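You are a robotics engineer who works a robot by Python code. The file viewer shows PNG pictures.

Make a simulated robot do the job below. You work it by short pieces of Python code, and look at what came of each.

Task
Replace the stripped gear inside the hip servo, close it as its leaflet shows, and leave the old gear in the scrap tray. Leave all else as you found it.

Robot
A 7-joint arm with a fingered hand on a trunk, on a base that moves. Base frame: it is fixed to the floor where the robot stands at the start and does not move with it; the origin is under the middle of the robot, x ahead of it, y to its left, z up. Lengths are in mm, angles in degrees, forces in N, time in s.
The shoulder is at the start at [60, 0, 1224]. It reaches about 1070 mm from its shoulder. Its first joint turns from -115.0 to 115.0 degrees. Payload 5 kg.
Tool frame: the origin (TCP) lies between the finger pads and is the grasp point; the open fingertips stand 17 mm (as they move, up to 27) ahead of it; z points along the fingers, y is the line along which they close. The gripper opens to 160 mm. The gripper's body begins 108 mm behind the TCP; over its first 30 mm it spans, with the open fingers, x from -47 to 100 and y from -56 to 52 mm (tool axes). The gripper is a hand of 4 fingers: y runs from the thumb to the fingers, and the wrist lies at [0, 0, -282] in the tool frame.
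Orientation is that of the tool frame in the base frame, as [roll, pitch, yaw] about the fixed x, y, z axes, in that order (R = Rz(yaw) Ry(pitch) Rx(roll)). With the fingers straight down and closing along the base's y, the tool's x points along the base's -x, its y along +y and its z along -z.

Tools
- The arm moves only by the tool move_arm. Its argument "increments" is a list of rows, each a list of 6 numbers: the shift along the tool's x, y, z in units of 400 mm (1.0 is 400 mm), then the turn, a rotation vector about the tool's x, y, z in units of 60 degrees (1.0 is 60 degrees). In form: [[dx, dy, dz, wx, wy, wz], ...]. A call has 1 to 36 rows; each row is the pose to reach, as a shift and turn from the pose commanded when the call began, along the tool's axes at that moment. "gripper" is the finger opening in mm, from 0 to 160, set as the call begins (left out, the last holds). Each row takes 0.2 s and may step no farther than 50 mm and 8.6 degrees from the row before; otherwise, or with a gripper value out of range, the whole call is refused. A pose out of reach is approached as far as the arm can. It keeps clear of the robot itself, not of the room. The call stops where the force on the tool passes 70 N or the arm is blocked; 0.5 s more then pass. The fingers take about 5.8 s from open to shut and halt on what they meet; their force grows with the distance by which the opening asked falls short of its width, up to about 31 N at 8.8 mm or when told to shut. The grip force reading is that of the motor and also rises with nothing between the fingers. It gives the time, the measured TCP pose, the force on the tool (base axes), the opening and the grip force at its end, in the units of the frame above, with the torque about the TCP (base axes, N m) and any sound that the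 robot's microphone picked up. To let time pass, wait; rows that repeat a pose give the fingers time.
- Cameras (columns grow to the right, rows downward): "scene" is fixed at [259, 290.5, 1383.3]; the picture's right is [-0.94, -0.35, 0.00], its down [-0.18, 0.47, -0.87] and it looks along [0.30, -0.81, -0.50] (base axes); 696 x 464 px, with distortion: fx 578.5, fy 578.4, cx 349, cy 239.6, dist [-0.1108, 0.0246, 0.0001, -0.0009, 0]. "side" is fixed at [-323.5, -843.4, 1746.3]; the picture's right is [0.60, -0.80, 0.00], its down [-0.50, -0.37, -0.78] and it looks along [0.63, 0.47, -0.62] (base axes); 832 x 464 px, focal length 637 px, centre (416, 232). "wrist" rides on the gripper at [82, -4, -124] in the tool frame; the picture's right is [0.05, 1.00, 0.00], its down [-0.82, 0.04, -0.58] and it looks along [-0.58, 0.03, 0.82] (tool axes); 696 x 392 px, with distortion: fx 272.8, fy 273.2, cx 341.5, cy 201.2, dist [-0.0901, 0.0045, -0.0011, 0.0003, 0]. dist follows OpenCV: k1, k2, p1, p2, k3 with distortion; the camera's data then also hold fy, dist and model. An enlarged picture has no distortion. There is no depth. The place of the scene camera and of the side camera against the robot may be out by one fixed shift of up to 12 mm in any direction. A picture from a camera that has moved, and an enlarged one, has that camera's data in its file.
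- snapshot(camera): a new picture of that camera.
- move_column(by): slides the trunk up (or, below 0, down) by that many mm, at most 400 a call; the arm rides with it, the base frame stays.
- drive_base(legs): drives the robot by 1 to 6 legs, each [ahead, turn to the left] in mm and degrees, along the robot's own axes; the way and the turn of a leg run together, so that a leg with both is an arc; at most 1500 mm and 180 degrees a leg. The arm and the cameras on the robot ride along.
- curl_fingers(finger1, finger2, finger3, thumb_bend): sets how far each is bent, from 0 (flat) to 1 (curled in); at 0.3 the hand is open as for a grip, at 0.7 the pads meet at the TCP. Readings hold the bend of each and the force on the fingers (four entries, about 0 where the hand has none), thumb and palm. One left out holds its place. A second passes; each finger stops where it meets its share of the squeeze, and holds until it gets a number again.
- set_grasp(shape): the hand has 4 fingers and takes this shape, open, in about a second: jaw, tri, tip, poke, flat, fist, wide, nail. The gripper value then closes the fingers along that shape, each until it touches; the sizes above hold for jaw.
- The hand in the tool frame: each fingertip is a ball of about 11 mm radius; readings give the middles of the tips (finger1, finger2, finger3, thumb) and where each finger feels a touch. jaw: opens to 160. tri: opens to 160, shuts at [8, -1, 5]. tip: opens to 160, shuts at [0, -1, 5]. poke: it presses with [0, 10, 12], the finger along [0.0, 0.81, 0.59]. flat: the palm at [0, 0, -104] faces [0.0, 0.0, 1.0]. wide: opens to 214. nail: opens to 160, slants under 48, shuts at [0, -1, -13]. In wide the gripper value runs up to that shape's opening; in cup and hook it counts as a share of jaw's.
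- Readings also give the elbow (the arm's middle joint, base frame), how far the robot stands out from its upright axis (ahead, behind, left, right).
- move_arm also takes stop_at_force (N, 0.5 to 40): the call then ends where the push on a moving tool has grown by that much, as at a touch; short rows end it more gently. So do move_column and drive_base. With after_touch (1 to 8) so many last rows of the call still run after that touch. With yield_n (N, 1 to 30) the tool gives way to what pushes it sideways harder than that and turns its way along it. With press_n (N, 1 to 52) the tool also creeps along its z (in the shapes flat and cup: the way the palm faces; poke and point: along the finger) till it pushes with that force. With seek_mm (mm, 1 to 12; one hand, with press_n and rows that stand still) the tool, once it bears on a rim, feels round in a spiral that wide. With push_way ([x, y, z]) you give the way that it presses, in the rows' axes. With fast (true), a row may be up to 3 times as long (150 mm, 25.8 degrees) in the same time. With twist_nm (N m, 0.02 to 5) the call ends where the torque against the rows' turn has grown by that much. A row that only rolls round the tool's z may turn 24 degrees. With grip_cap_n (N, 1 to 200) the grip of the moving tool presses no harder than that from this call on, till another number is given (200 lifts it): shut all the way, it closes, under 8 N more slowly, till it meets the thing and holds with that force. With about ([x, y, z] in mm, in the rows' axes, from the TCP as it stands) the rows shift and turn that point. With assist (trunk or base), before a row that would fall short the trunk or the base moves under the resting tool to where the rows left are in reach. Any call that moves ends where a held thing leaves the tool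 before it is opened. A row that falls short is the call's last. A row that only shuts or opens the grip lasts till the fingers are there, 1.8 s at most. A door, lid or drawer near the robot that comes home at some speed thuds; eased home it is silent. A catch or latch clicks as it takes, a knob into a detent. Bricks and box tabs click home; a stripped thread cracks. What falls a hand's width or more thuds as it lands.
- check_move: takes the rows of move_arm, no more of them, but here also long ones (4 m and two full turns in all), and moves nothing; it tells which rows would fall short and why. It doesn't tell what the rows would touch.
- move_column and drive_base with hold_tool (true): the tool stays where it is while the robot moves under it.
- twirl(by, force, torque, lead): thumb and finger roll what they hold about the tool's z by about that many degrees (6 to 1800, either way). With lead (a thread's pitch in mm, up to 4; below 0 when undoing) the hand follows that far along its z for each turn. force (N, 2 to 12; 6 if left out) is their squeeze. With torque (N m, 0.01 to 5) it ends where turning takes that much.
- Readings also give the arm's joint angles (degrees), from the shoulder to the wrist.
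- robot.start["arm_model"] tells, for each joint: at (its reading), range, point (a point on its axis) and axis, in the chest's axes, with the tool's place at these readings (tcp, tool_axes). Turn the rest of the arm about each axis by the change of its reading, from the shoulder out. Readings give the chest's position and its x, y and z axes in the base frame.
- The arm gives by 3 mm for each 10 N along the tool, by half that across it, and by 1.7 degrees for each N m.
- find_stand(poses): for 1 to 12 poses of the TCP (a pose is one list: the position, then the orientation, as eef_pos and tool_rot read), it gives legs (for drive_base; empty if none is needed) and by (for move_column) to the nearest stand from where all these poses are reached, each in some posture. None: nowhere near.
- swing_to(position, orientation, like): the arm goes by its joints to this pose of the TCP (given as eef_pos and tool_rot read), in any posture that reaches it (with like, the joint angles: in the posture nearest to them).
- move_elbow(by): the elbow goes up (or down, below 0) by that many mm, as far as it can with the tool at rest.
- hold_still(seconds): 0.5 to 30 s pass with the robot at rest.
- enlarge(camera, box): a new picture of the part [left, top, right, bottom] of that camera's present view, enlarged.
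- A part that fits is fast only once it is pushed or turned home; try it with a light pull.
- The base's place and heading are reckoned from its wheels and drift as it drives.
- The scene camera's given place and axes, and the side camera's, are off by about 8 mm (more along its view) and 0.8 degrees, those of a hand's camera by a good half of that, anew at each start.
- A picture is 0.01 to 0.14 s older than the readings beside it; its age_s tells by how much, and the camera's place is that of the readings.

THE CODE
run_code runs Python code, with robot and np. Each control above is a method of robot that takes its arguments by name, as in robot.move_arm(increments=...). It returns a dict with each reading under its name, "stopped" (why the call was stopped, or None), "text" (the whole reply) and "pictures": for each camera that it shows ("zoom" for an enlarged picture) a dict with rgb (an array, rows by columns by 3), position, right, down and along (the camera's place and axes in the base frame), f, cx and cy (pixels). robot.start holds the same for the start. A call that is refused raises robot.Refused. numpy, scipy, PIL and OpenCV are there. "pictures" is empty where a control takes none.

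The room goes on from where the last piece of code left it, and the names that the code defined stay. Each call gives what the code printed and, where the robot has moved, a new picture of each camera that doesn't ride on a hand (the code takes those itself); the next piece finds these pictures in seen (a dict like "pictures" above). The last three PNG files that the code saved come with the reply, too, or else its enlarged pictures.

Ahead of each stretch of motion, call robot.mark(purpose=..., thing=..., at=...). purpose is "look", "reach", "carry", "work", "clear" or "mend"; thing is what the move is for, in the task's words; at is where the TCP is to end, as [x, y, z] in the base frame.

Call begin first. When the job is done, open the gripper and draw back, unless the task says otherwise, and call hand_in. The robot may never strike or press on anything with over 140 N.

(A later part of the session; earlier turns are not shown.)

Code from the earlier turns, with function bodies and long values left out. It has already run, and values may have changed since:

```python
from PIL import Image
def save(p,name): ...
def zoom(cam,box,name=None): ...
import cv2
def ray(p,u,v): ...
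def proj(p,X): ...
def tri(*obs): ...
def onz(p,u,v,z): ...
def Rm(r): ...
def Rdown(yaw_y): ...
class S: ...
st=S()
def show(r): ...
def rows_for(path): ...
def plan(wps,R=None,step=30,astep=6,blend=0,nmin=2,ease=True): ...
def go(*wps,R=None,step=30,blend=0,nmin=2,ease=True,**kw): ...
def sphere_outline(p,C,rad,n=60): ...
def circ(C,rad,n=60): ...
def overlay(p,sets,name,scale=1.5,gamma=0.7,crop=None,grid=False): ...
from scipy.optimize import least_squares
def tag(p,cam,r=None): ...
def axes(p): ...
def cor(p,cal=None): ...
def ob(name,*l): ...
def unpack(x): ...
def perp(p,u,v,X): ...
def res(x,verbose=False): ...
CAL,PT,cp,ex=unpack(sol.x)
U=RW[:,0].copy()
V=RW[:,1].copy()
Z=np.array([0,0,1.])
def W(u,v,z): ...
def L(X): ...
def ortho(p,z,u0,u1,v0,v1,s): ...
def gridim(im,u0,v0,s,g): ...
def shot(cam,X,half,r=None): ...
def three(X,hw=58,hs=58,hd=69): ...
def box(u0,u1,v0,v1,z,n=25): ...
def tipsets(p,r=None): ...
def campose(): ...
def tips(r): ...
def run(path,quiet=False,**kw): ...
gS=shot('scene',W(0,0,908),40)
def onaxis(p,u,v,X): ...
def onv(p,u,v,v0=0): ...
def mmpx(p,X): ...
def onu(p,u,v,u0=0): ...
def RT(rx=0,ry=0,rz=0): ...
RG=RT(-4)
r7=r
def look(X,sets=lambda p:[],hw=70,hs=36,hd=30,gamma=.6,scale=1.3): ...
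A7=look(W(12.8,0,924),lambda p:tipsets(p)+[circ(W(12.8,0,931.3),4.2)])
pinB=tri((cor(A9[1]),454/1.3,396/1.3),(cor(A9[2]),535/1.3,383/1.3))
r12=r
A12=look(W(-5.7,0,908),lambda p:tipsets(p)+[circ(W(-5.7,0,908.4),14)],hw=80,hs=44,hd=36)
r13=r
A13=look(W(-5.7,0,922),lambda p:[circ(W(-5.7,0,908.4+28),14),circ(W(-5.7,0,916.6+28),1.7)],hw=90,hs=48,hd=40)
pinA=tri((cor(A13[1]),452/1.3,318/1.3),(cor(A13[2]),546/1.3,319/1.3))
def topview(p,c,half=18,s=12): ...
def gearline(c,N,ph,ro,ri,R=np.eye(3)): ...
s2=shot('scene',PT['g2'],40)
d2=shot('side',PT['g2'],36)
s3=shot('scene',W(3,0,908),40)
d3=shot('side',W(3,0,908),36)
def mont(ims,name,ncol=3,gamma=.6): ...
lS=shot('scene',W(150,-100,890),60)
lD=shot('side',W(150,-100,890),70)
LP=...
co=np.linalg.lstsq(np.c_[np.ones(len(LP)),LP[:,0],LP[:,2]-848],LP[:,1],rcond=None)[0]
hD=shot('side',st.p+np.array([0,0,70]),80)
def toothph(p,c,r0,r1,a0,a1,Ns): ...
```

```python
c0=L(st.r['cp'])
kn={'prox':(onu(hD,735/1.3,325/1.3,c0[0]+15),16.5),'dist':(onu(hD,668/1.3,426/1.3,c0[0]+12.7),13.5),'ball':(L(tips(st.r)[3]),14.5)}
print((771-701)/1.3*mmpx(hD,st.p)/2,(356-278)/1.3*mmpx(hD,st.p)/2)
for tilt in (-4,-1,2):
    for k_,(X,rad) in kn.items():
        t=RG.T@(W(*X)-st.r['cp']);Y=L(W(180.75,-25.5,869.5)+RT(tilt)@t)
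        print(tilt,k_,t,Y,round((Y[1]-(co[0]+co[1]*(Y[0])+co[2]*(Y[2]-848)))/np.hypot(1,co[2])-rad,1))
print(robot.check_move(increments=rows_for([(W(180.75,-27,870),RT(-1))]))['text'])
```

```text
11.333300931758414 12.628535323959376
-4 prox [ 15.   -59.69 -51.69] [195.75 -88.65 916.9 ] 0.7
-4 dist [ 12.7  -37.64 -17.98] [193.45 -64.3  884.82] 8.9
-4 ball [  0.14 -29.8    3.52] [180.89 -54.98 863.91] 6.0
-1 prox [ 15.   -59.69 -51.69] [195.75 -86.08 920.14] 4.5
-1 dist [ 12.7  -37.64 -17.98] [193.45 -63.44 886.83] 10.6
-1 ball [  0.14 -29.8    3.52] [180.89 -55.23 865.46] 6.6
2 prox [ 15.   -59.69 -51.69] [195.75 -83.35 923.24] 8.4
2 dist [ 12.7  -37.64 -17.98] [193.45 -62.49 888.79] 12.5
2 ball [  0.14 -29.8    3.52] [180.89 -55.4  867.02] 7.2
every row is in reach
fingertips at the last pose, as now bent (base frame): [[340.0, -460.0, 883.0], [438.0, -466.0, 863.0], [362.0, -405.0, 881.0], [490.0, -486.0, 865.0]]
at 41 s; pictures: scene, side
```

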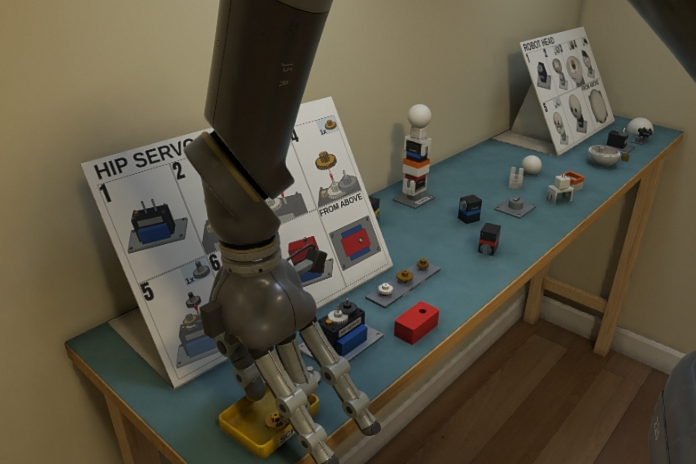

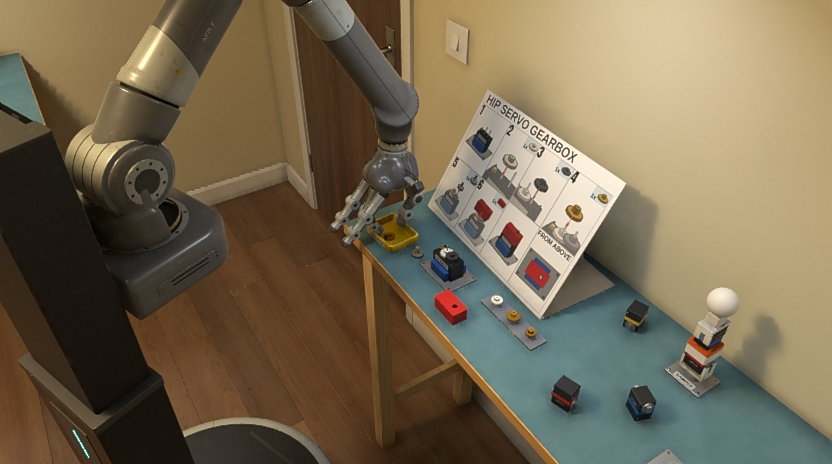

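```python
st.p=st.p+1.3*V-0.6*Z
RS=RT(-1)
robot.mark(purpose='reach',thing='spare gear',at=W(180.75,-25.4,869.5).tolist())
r=go(W(-163,40.8,955),W(180.75,-25.2,958),W(180.75,-25.2,883),R=RS,blend=45,step=36); r15=r
A15=look(W(180.75,-25.7,870),lambda p:tipsets(p)+[circ(W(180.75,-25.7,863.9),14),circ(W(180.75,-25.7,871.8),1.7)],hw=90,hs=48,hd=50)
```

```text
t 44.9 stop None | cmd [180.75 -25.2  883.  ] cam [180.8  -25.25 883.99] eef [182.89 -22.75 883.2 ] rot [-1.15  0.08  0.1 ]
   F(uvz) [0.11 0.28 0.4 ] T [-0.03 -0.01  0.04] w 32.1 gf 0.1 [0.0, 0.1, 0.0, 0.0, 0.0, 0.0] [0.1, 26.7, 6.5] [0.2, -29.8, 3.5]
at 45 s; pictures: scene, side, z1.png, z2.png, z3.png
```

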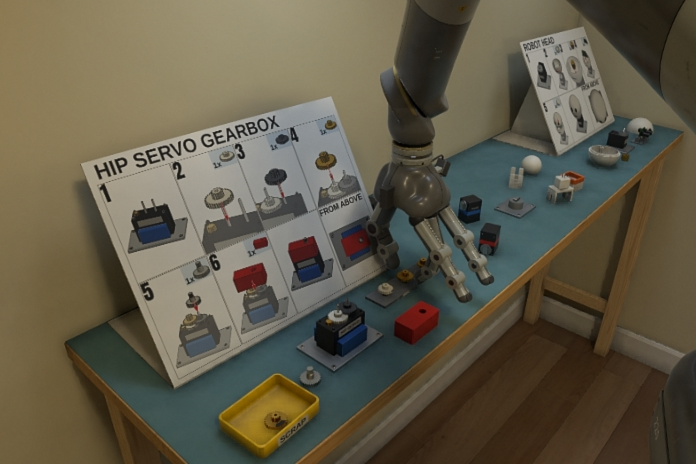

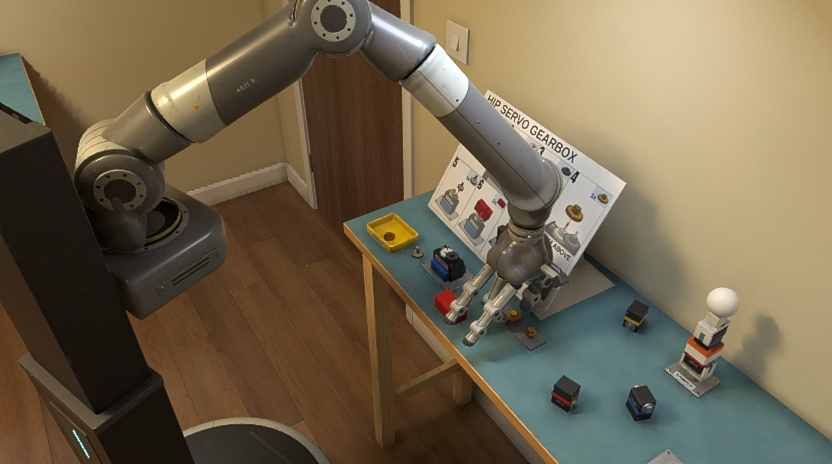

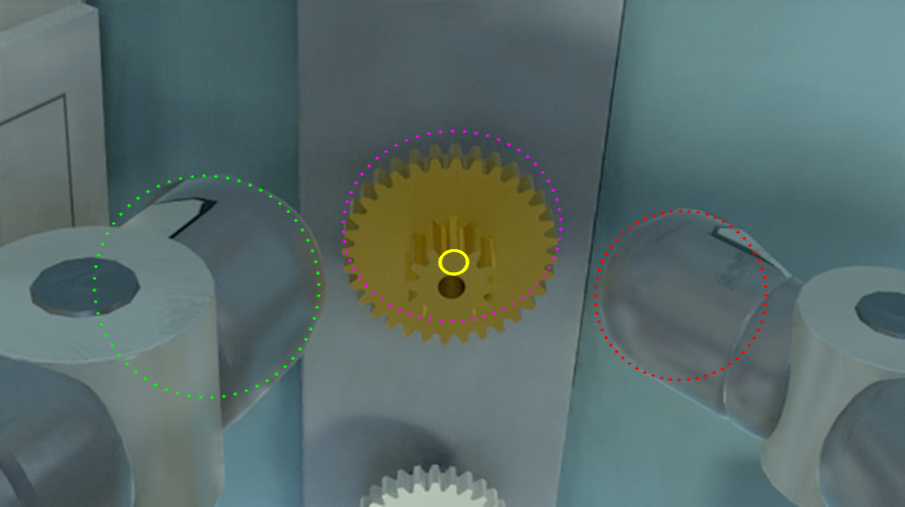

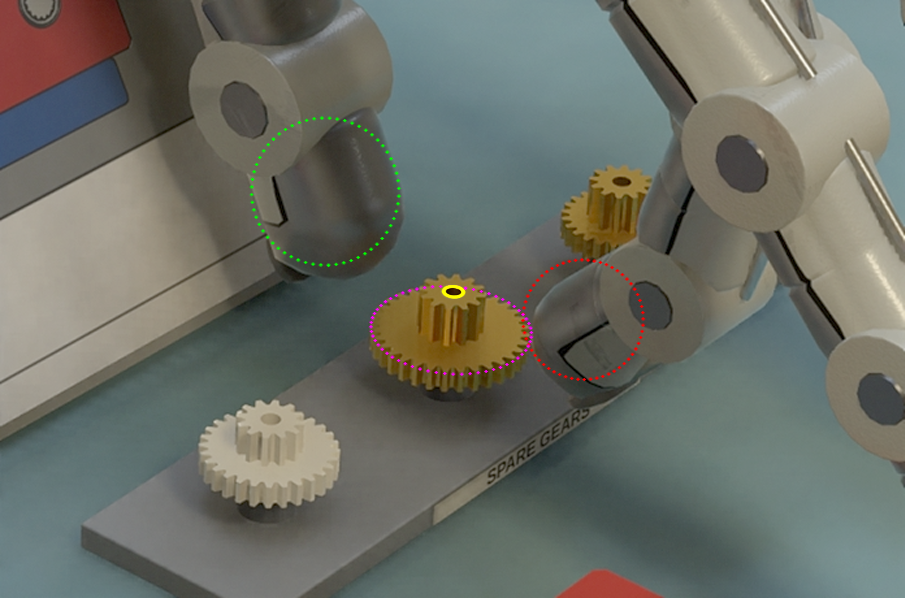

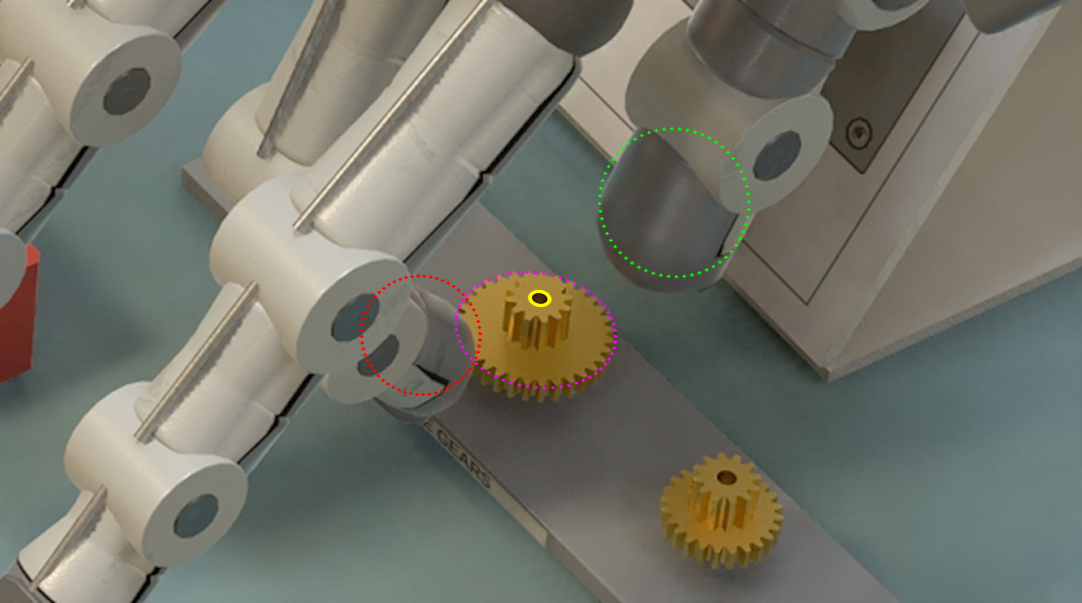

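```python
def handfit(A,r,caps,stat,k=1/1.3,verbose=True):
    # caps: {'f':[wrist,scene,side],'t':[...]} display px ; stat: [(X,u,v)] in wrist picture
    hw={'f':10.0,'t':12.74};ks=list(caps)
    def f(x):
        d=x[0]*U+x[1]*V+x[2]*Z;out=[]
        pw=cor(A[0]);pw['position']=pw['position']+d
        for j,n in enumerate(ks):
            for p,sd,uv in zip((pw,cor(A[1]),cor(A[2])),(1,-1,1),caps[n]):
                if uv is None: continue
                X=r['cp']+d+r['cR']@np.array([sd*hw[n],x[3+2*j],x[4+2*j]])
                out+=list(perp(p,uv[0]*k,uv[1]*k,X)[0])
        for X,u,v in stat: out+=list(1.5*perp(pw,u*k,v*k,X)[0])
        return np.array(out)
    s=least_squares(f,np.zeros(3+2*len(ks)))
    tcp=L(r['cp'])+s.x[:3]
    if verbose:
        print('delta',s.x[:3],'tcp',tcp,'cmd',L(r['cmd']),'knuckles',s.x[3:],'\nres',s.fun)
        print('balls',L(tips(r))[[1,3]]+s.x[:3])
    return tcp
handfit(A15,r15,{'f':[(897,313),(650,305),(378,353)],'t':[(85,286),(244,109),(777,155)]},[(PT['g2'],451.5,287)])
handfit(A12,r12,{'f':[(879,271),(616,360),(347,360)],'t':[(62,245),(182,130),(826,167)]},[(pinA[0],455,318),(pinB[0],466,157)])
handfit(A7,r7,{'f':[None,(641,299),(326,314)],'t':[(78,286),(163,53),(841,105)]},[(PT['shaft'],458,313),(pinA[0],438,392)])
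handfit(A13,r13,{'f':[(834,338),(597,260),(374,263)],'t':[(116,317),(193,52),(809,91)]},[(pinB[0],461,120)])
```

```text
delta [ 1.38  0.06 -2.96] tcp [182.18 -25.19 881.02] cmd [180.75 -25.2  883.  ] knuckles [ 46.04 -11.57 -38.72 -17.67] 
res [ 0.16  0.34 -0.01 -0.06  0.39  0.46 -0.41  0.33  0.32  0.14 -0.    0.2
  0.17 -0.62]
balls [[182.24   1.64 875.06]
 [182.44 -54.91 876.92]]
delta [-0.63  0.6  -1.87] tcp [ -6.15  -0.49 910.74] cmd [ -6.3  -2.6 914. ] knuckles [ 40.18 -10.13 -35.3  -16.42] 
res [-0.15 -0.24  0.11 -0.06 -0.17 -0.17 -0.62 -0.16  0.43  0.09 -0.38 -0.15
  0.03  0.13  0.46  0.  ]
balls [[ -6.53  19.99 905.95]
 [ -6.2  -24.98 905.42]]
delta [ 0.27 -0.13 -1.56] tcp [ 12.92  -0.49 933.72] cmd [ 12.8  -1.4 935.8] knuckles [ 36.8  -10.15 -30.29 -16.36] 
res [ 0.1   0.02  0.1  -0.02 -0.12 -0.04  0.09  0.09 -0.07 -0.12 -0.03 -0.24
  0.11  0.23]
balls [[ 13.29  16.62 929.41]
 [ 12.17 -20.35 927.84]]
delta [-0.2  -0.15 -2.48] tcp [ -6.46  -1.42 939.69] cmd [ -6.3  -2.6 942. ] knuckles [ 39.85 -10.33 -35.29 -16.95] 
res [-0.08 -0.06  0.13 -0.11 -0.01  0.05 -0.39  0.01  0.29  0.17 -0.2  -0.13
  0.31 -0.06]
balls [[ -6.83  19.07 934.92]
 [ -6.51 -25.9  934.35]]
at 45 s; pictures: none, as the robot has not moved
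```

```python
r=run([(W(179.5,-25.4,z),RS) for z in [880,876.5,873.5,871.8,870.7,869.8,869]],stop_at_force=1.5); r16=r
A16=look(W(180.75,-25.7,865),lambda p:[circ(W(180.75,-25.7,871.8),1.7)],hw=100,hs=48,hd=50)
```

```text
t 46.6 stop None | cmd [179.5 -25.4 869. ] cam [179.16 -25.82 869.18] eef [178.87 -24.85 869.7 ] rot [-1.06  0.08  0.12]
   F(uvz) [-0.68 -0.38  2.1 ] T [ 0.03 -0.    0.01] w 32.1 gf 0.1 [0.0, 0.0, 0.1, 0.0, 1.0, 0.0] [0.1, 26.7, 6.5] [0.2, -29.8, 3.5]
   touch [None, None, None, [-4.2, -33.0, 19.2]]
at 47 s; pictures: scene, side, z1.png, z2.png, z3.png
```

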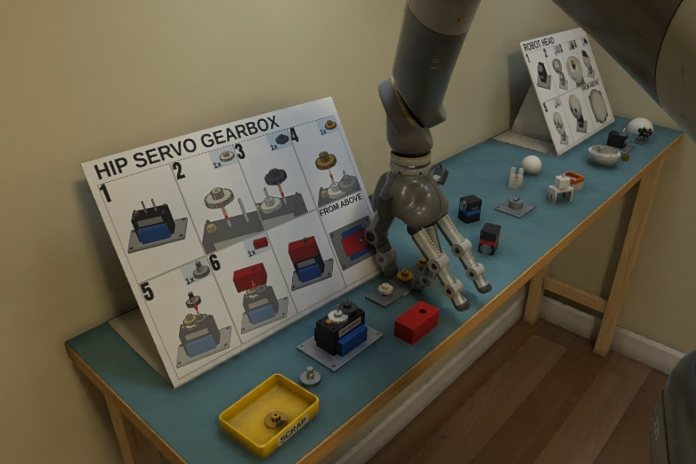

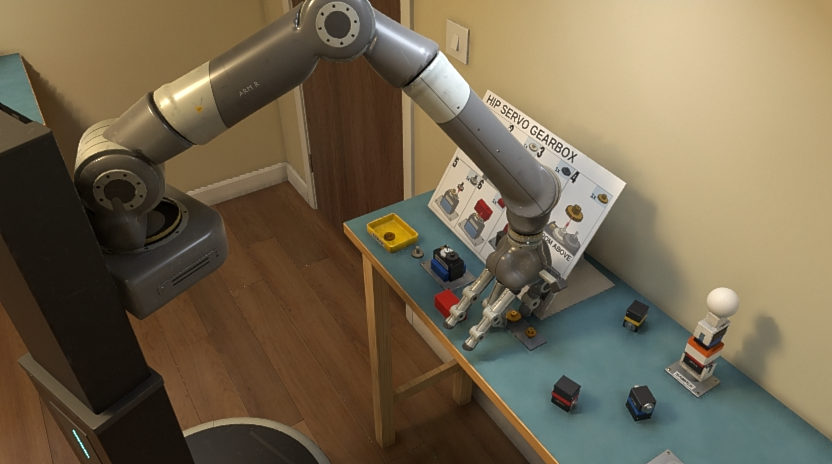

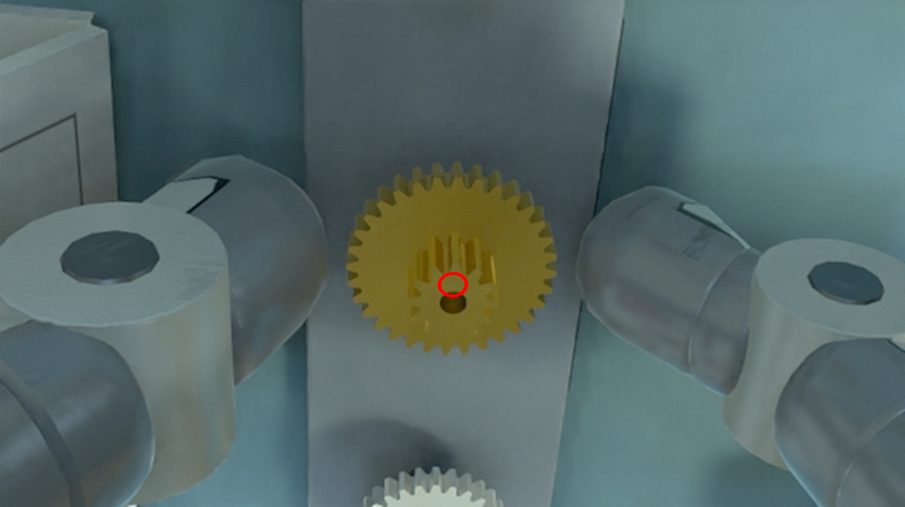

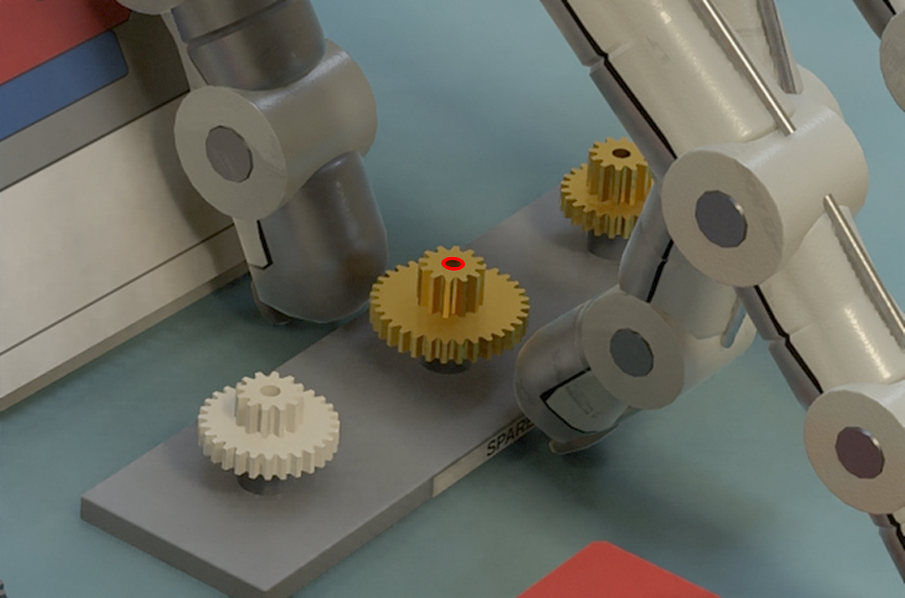

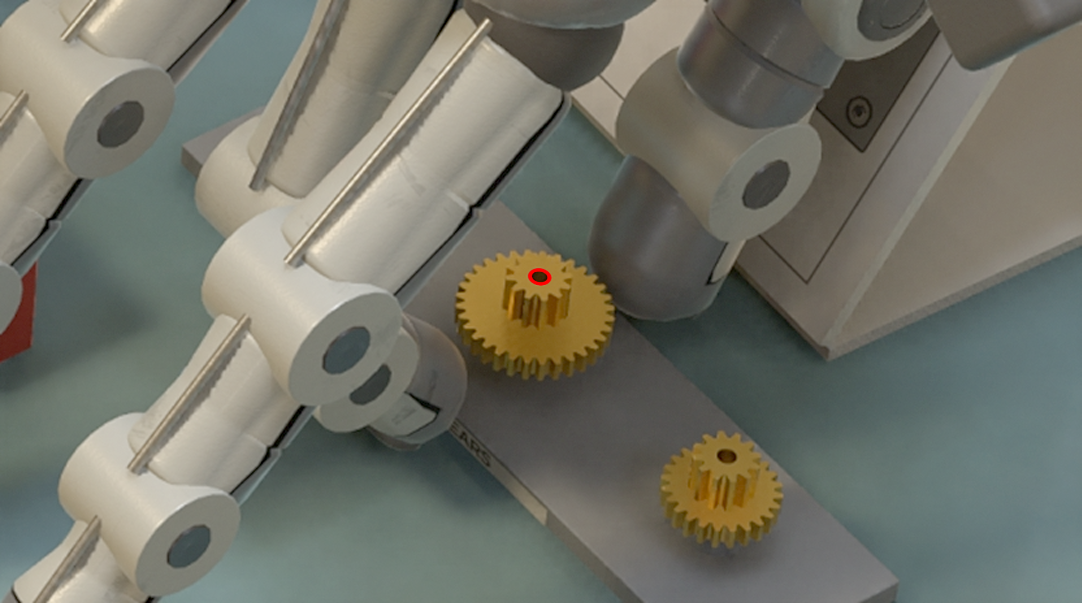

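```python
t=handfit(A16,r16,{'f':[(846,281),(631,353),(371,384)],'t':[(110,257),(229,154),(766,184)]},[(PT['g2'],453.5,303)])
du=180.75-t[0]-.1;print(du)
if abs(du)<0.8:
    r=run([(W(179.5+du,-25.4,869.4),RS)]*3,gripper=0,grip_cap_n=7); r17=r
    A17=look(W(180.75,-25.7,865),lambda p:[circ(W(180.75,-25.7,871.8),1.7)],hw=100,hs=48,hd=50)
```

```text
delta [ 1.08 -0.35 -2.37] tcp [180.24 -26.18 866.81] cmd [179.5 -25.4 869. ] knuckles [ 45.95 -11.11 -38.85 -17.32] 
res [ 0.01  0.08  0.04 -0.01  0.1   0.1  -0.44  0.08  0.33  0.07 -0.13  0.1
  0.28 -0.23]
balls [[180.29   0.64 860.8 ]
 [180.51 -55.91 862.76]]
0.41063303967185905
t 48.1 stop None | cmd [179.91 -25.4  869.4 ] cam [179.79 -24.99 871.41] eef [180.31 -23.9  869.8 ] rot [-1.13  0.14  0.18]
   F(uvz) [-0.63  0.88  3.2 ] T [-0.05 -0.01  0.  ] w 23.5 gf 6.8 [0.0, 7.0, 0.1, 0.0, 5.8, 0.0] [-0.2, 21.1, 5.5] [-0.2, -24.9, 4.0]
   mean force [-0.39, 0.5, 3.01]
   touch [None, [-1.2, 14.8, 10.5], None, [-0.1, -16.0, 7.6]]
at 48 s; pictures: scene, side, z1.png, z2.png, z3.png
```

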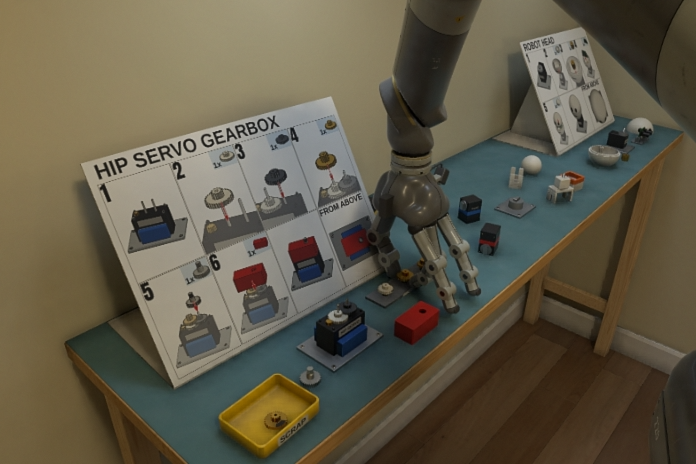

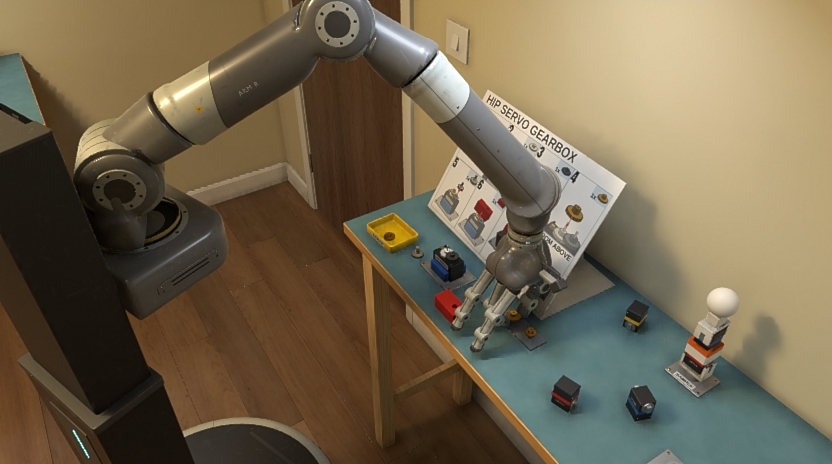

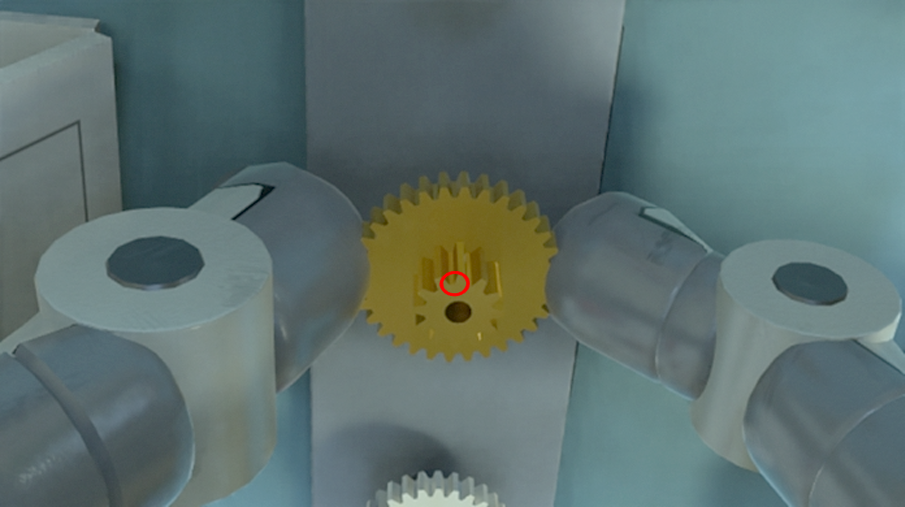

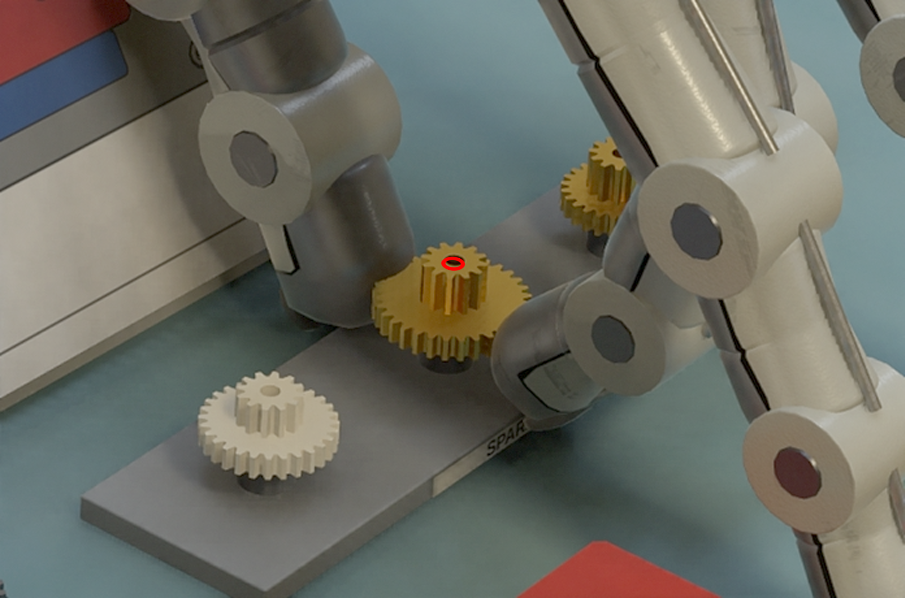

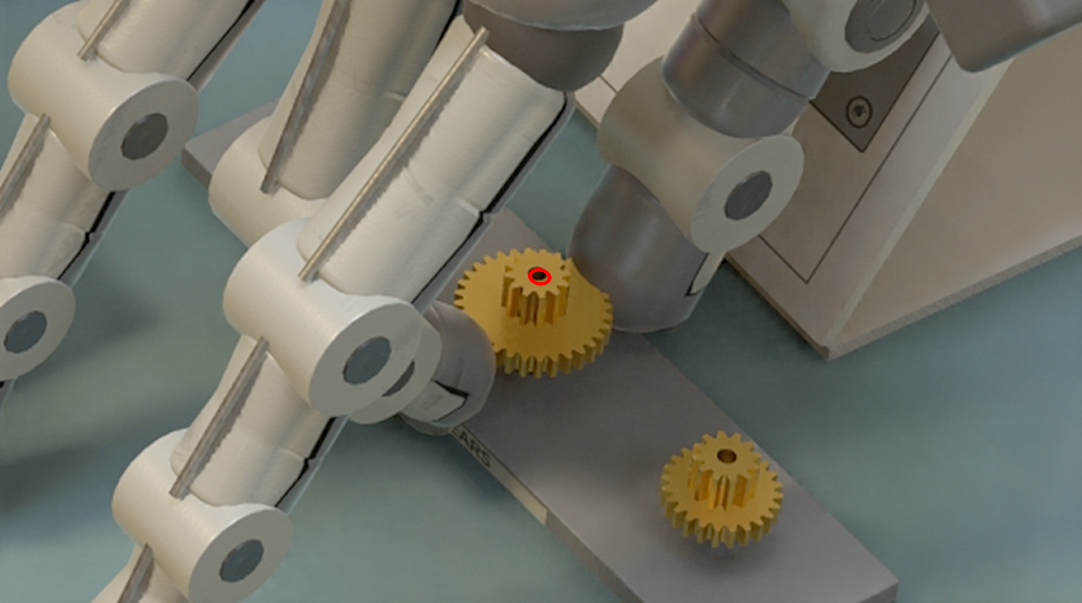

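```python
robot.mark(purpose='carry',thing='spare gear',at=W(-5.65,0,913.5).tolist())
r=run([(W(179.9,-25.4,z),RS) for z in [870.5,872,874,876.5,879.5,883,887,891,894]],stop_at_force=9); r18=r
A18=look(W(180.75,-25.7,880),lambda p:[circ(W(180.75,-25.7,871.8+24),1.7),circ(W(180.75,-25.7,863.9+24),14)],hw=100,hs=48,hd=50)
```

```text
t 50.3 stop None | cmd [179.9 -25.4 894. ] cam [178.22 -27.38 894.05] eef [180.53 -24.74 893.9 ] rot [-1.12  0.18  0.18]
   F(uvz) [-0.08  0.35 -0.4 ] T [-0.05  0.02  0.  ] w 23.1 gf 7.0 [0.0, 5.4, 0.0, 0.1, 5.6, 0.0] [-0.2, 21.1, 5.5] [-0.2, -24.3, 3.9]
   touch [None, [-0.5, 12.0, 5.9], None, [-0.8, -14.1, 3.3]]
at 50 s; pictures: scene, side, z1.png, z2.png, z3.png
```

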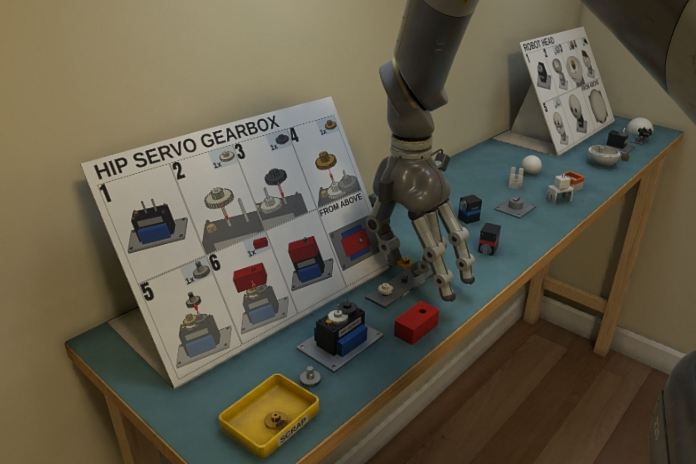

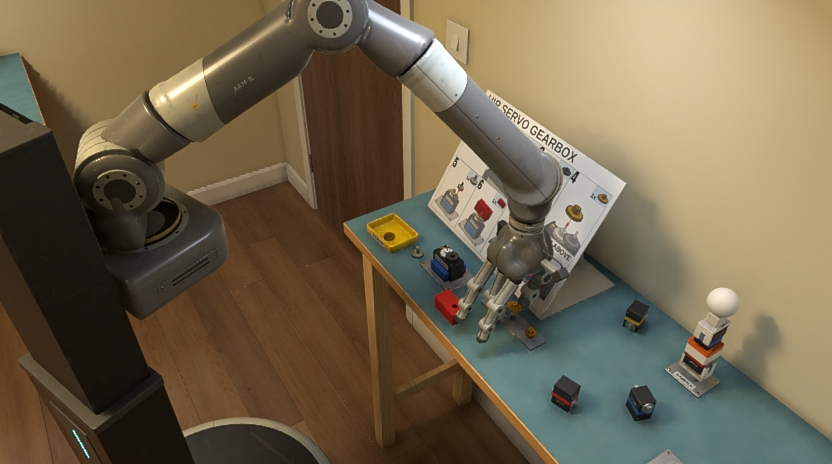

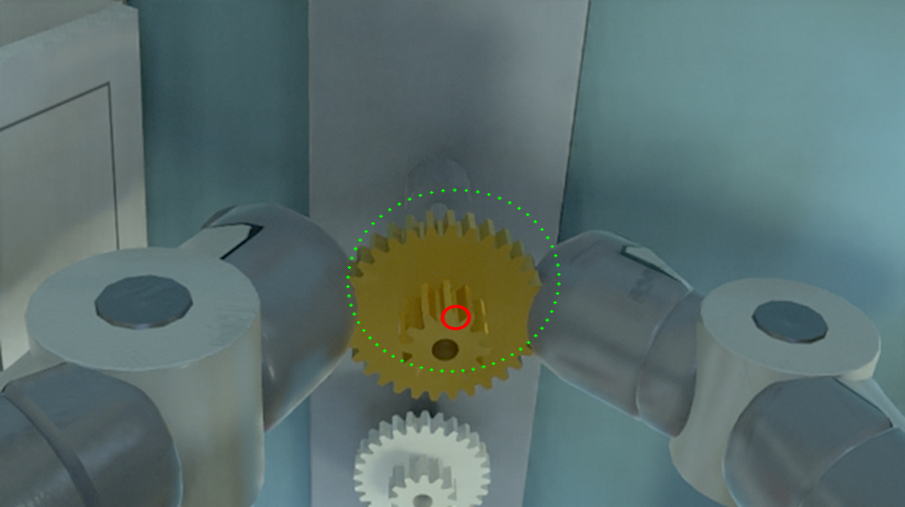

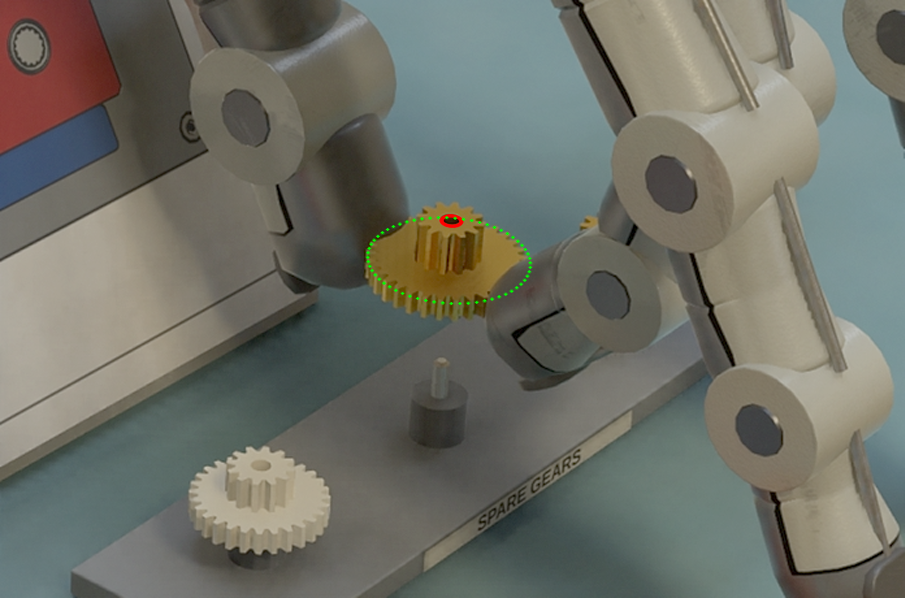

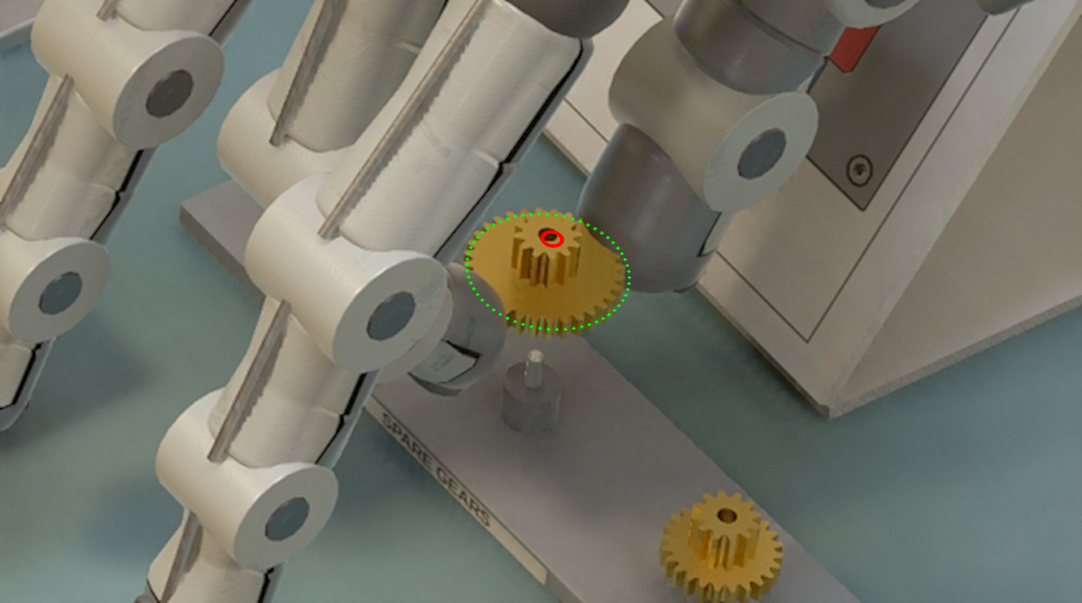

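```python
r=go(W(179.9,-25.4,952),W(-5.8,0,952),W(-5.8,0,933),blend=35,step=28); r19=r
A19=look(W(-5.65,0,923),lambda p:[circ(W(-5.65,0,934.8),1.7),circ(W(-5.65,0,926.9),14)],hw=70,hs=30,hd=26,scale=1.5)
```

```text
t 53.2 stop None | cmd [ -5.8   0.  933. ] cam [ -5.51  -0.27 932.66] eef [ -5.25   2.23 933.7 ] rot [-1.04  0.24  0.13]
   F(uvz) [ 0.24 -0.2  -0.2 ] T [0.07 0.03 0.  ] w 23.1 gf 7.1 [0.0, 5.5, 0.0, 0.0, 5.5, 0.1] [-0.2, 21.1, 5.5] [-0.2, -24.3, 3.9]
   touch [None, [0.9, 11.9, 6.2], None, [0.5, -13.6, 4.3]]
at 53 s; pictures: scene, side, z1.png, z2.png, z3.png
```

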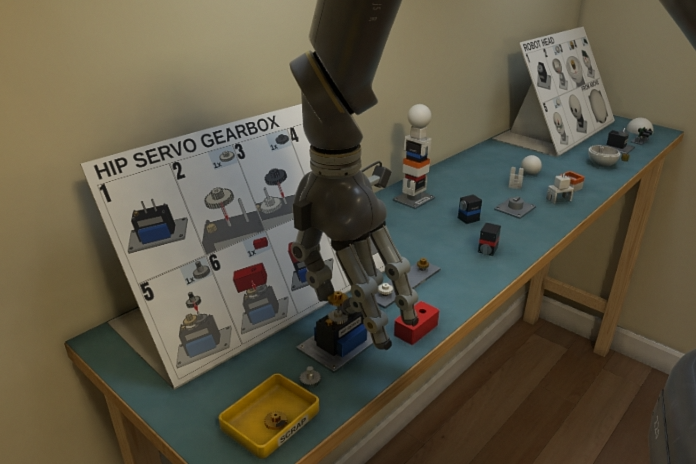

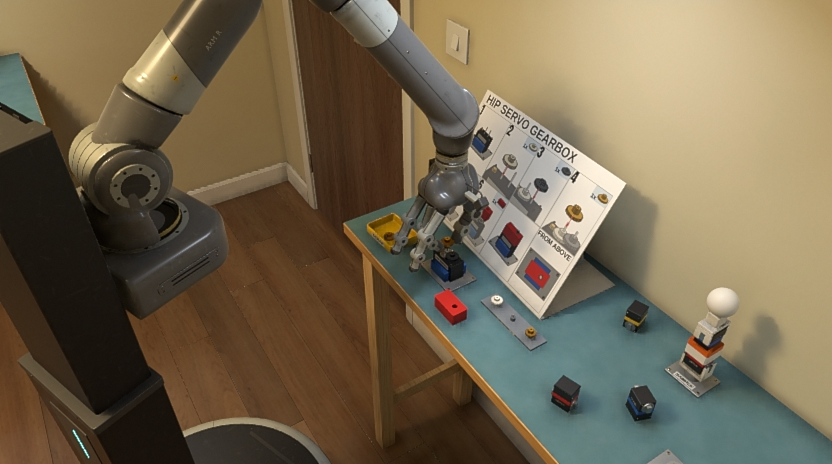

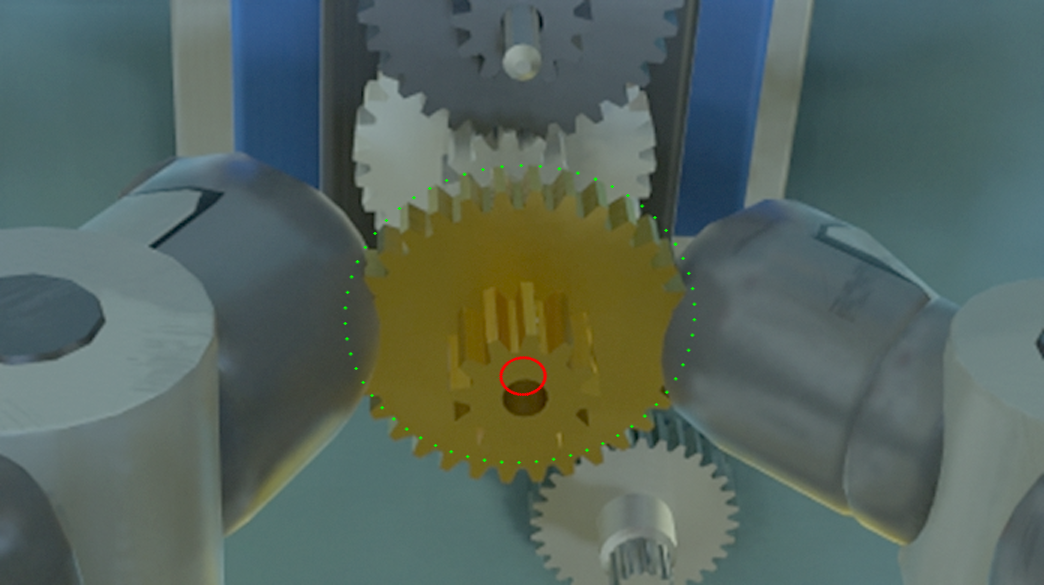

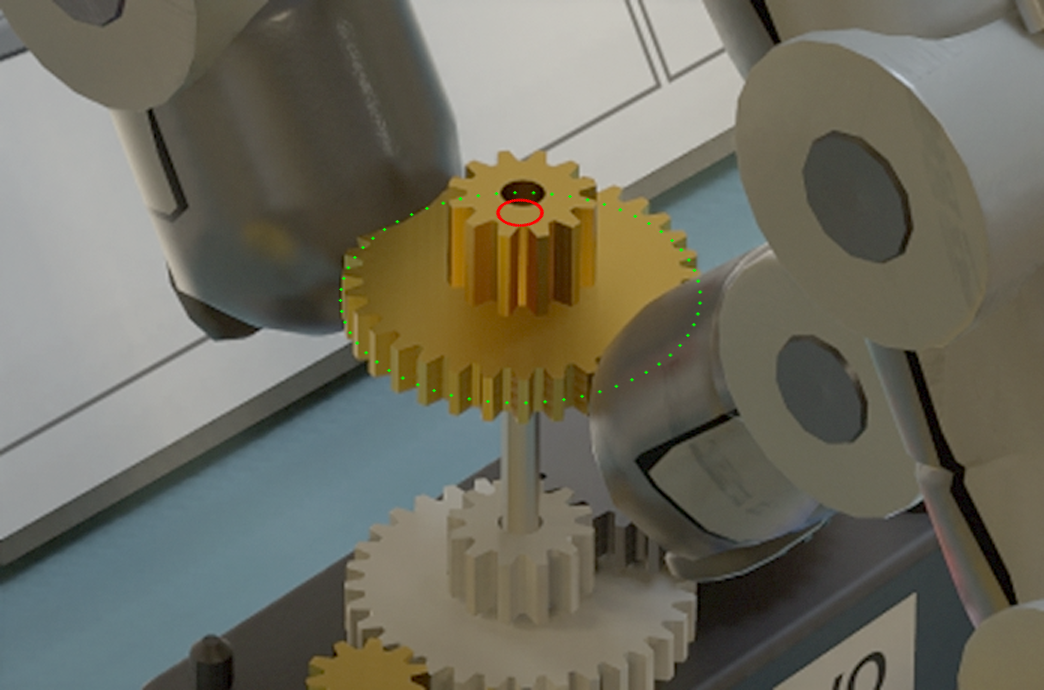

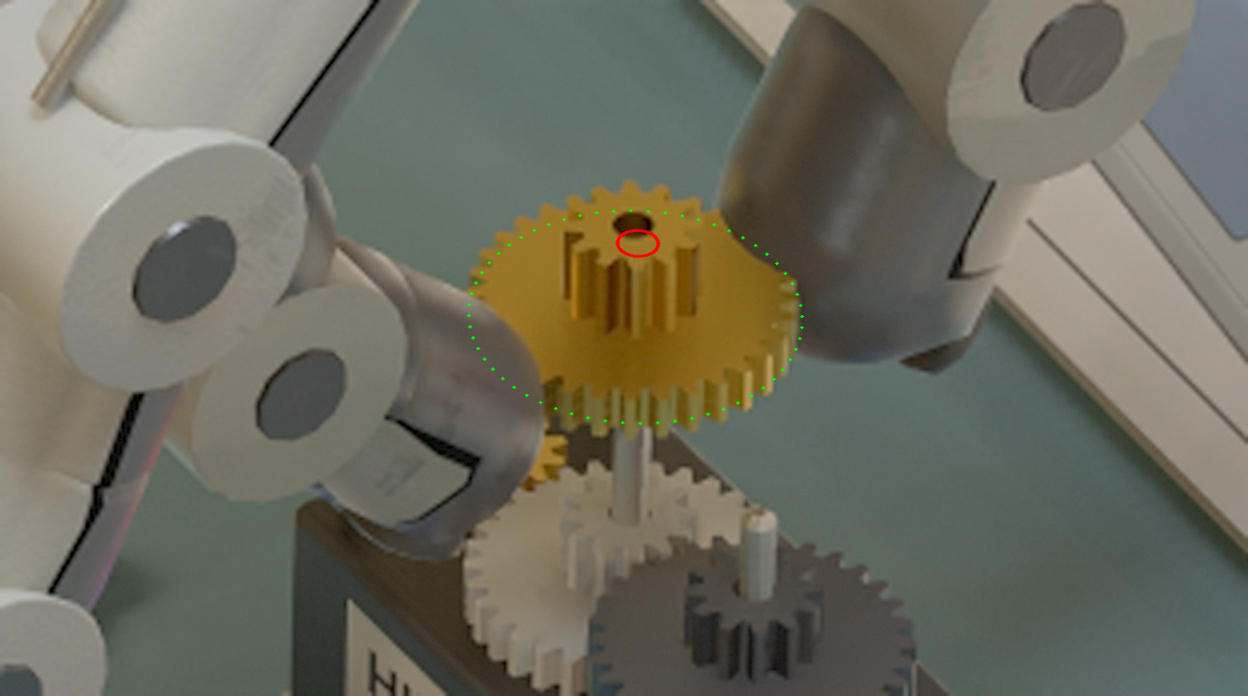

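```python
def tri2(A,a,b,k=1/1.5):
    X,e=tri((cor(A[1]),(a[0]+.5)*k-.5,(a[1]+.5)*k-.5),(cor(A[2]),(b[0]+.5)*k-.5,(b[1]+.5)*k-.5));return L(X),round(e[0],2)
top=tri2(A19,(522,193),(632.5,224));print('bore top',top)
print('pin base',tri2(A19,(520.5,523),(628,515)),'pinB tip',L(pinB[0]))
c=top[0]
for p,n in zip(A19[1:],('z2.png','z3.png')):
    overlay(cor(p),[circ(W(*c),5.9),circ(W(c[0],c[1],c[2]-8),13.9),circ(W(c[0],c[1],c[2]-12),13.9),np.array([W(-5.65,0,z) for z in np.arange(904,940,1.)])],n,scale=2.5,gamma=.6,crop=(180,60,600,400))
```

```text
bore top (array([ -5.85,   0.44, 936.95]), 0.01)
pin base (array([ -5.69,  -0.  , 904.97]), 0.03) pinB tip [ 12.53   0.04 918.81]
at 53 s; pictures: z2.png, z3.png
```

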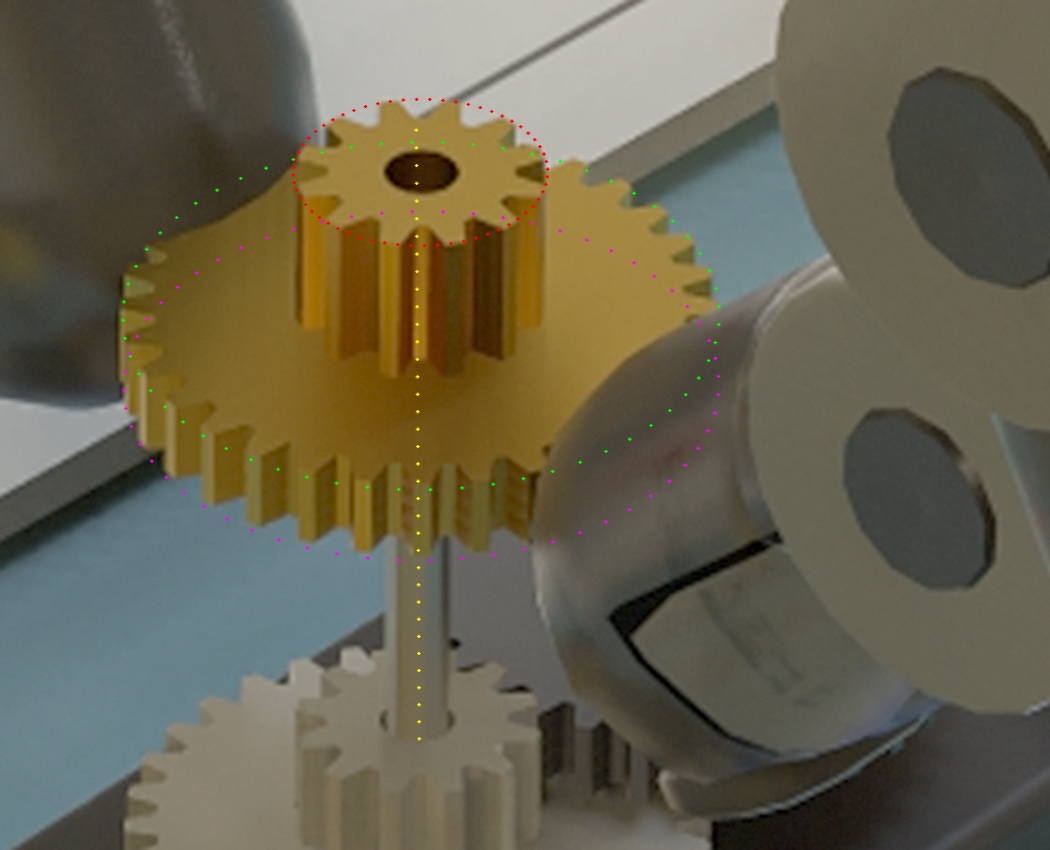

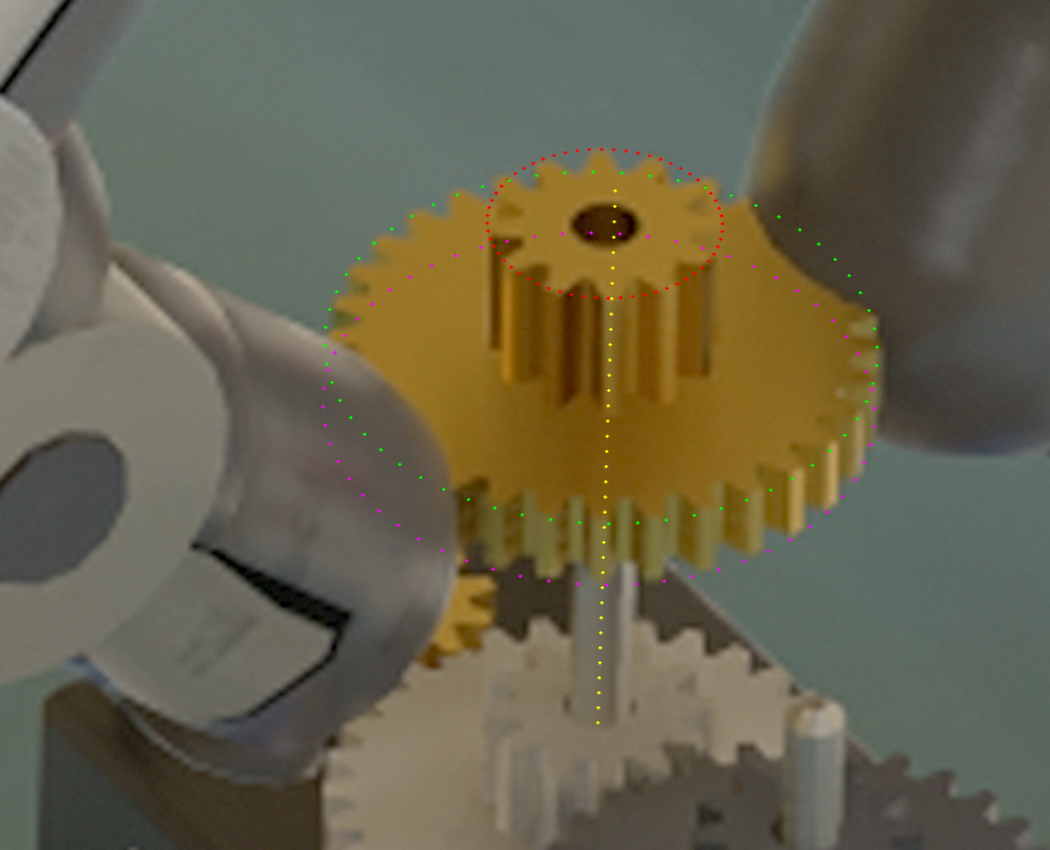

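```python
robot.mark(purpose='work',thing='spare gear',at=W(-5.6,-.55,912.8).tolist())
r=run([(W(-5.6,-.55,z),RS) for z in [931,929,927.5,926.3,925.1,923.8,922.3,920.6,919,917.6,916.3,915,913.8,912.8,912]],stop_at_force=2.5); r20=r
A20=look(W(-5.65,0,912),lambda p:[circ(W(-5.65,0,916.8),1.7),circ(W(-5.65,0,908.6),14)],hw=70,hs=30,hd=26,scale=1.5)
```

```text
t 56.6 stop None | cmd [ -5.6   -0.55 912.  ] cam [ -4.44  -0.5  912.96] eef [ -5.01   1.17 913.  ] rot [-1.15  0.17  0.13]
   F(uvz) [-0.35 -0.08  2.  ] T [-0.06  0.01  0.01] w 23.1 gf 7.1 [0.1, 6.4, 0.0, 0.1, 5.7, 0.1] [-0.2, 21.1, 5.5] [-0.2, -24.3, 3.9]
   touch [None, [-0.8, 12.1, 6.3], None, [0.1, -14.4, 4.5]]
at 57 s; pictures: scene, side, z1.png, z2.png, z3.png
```

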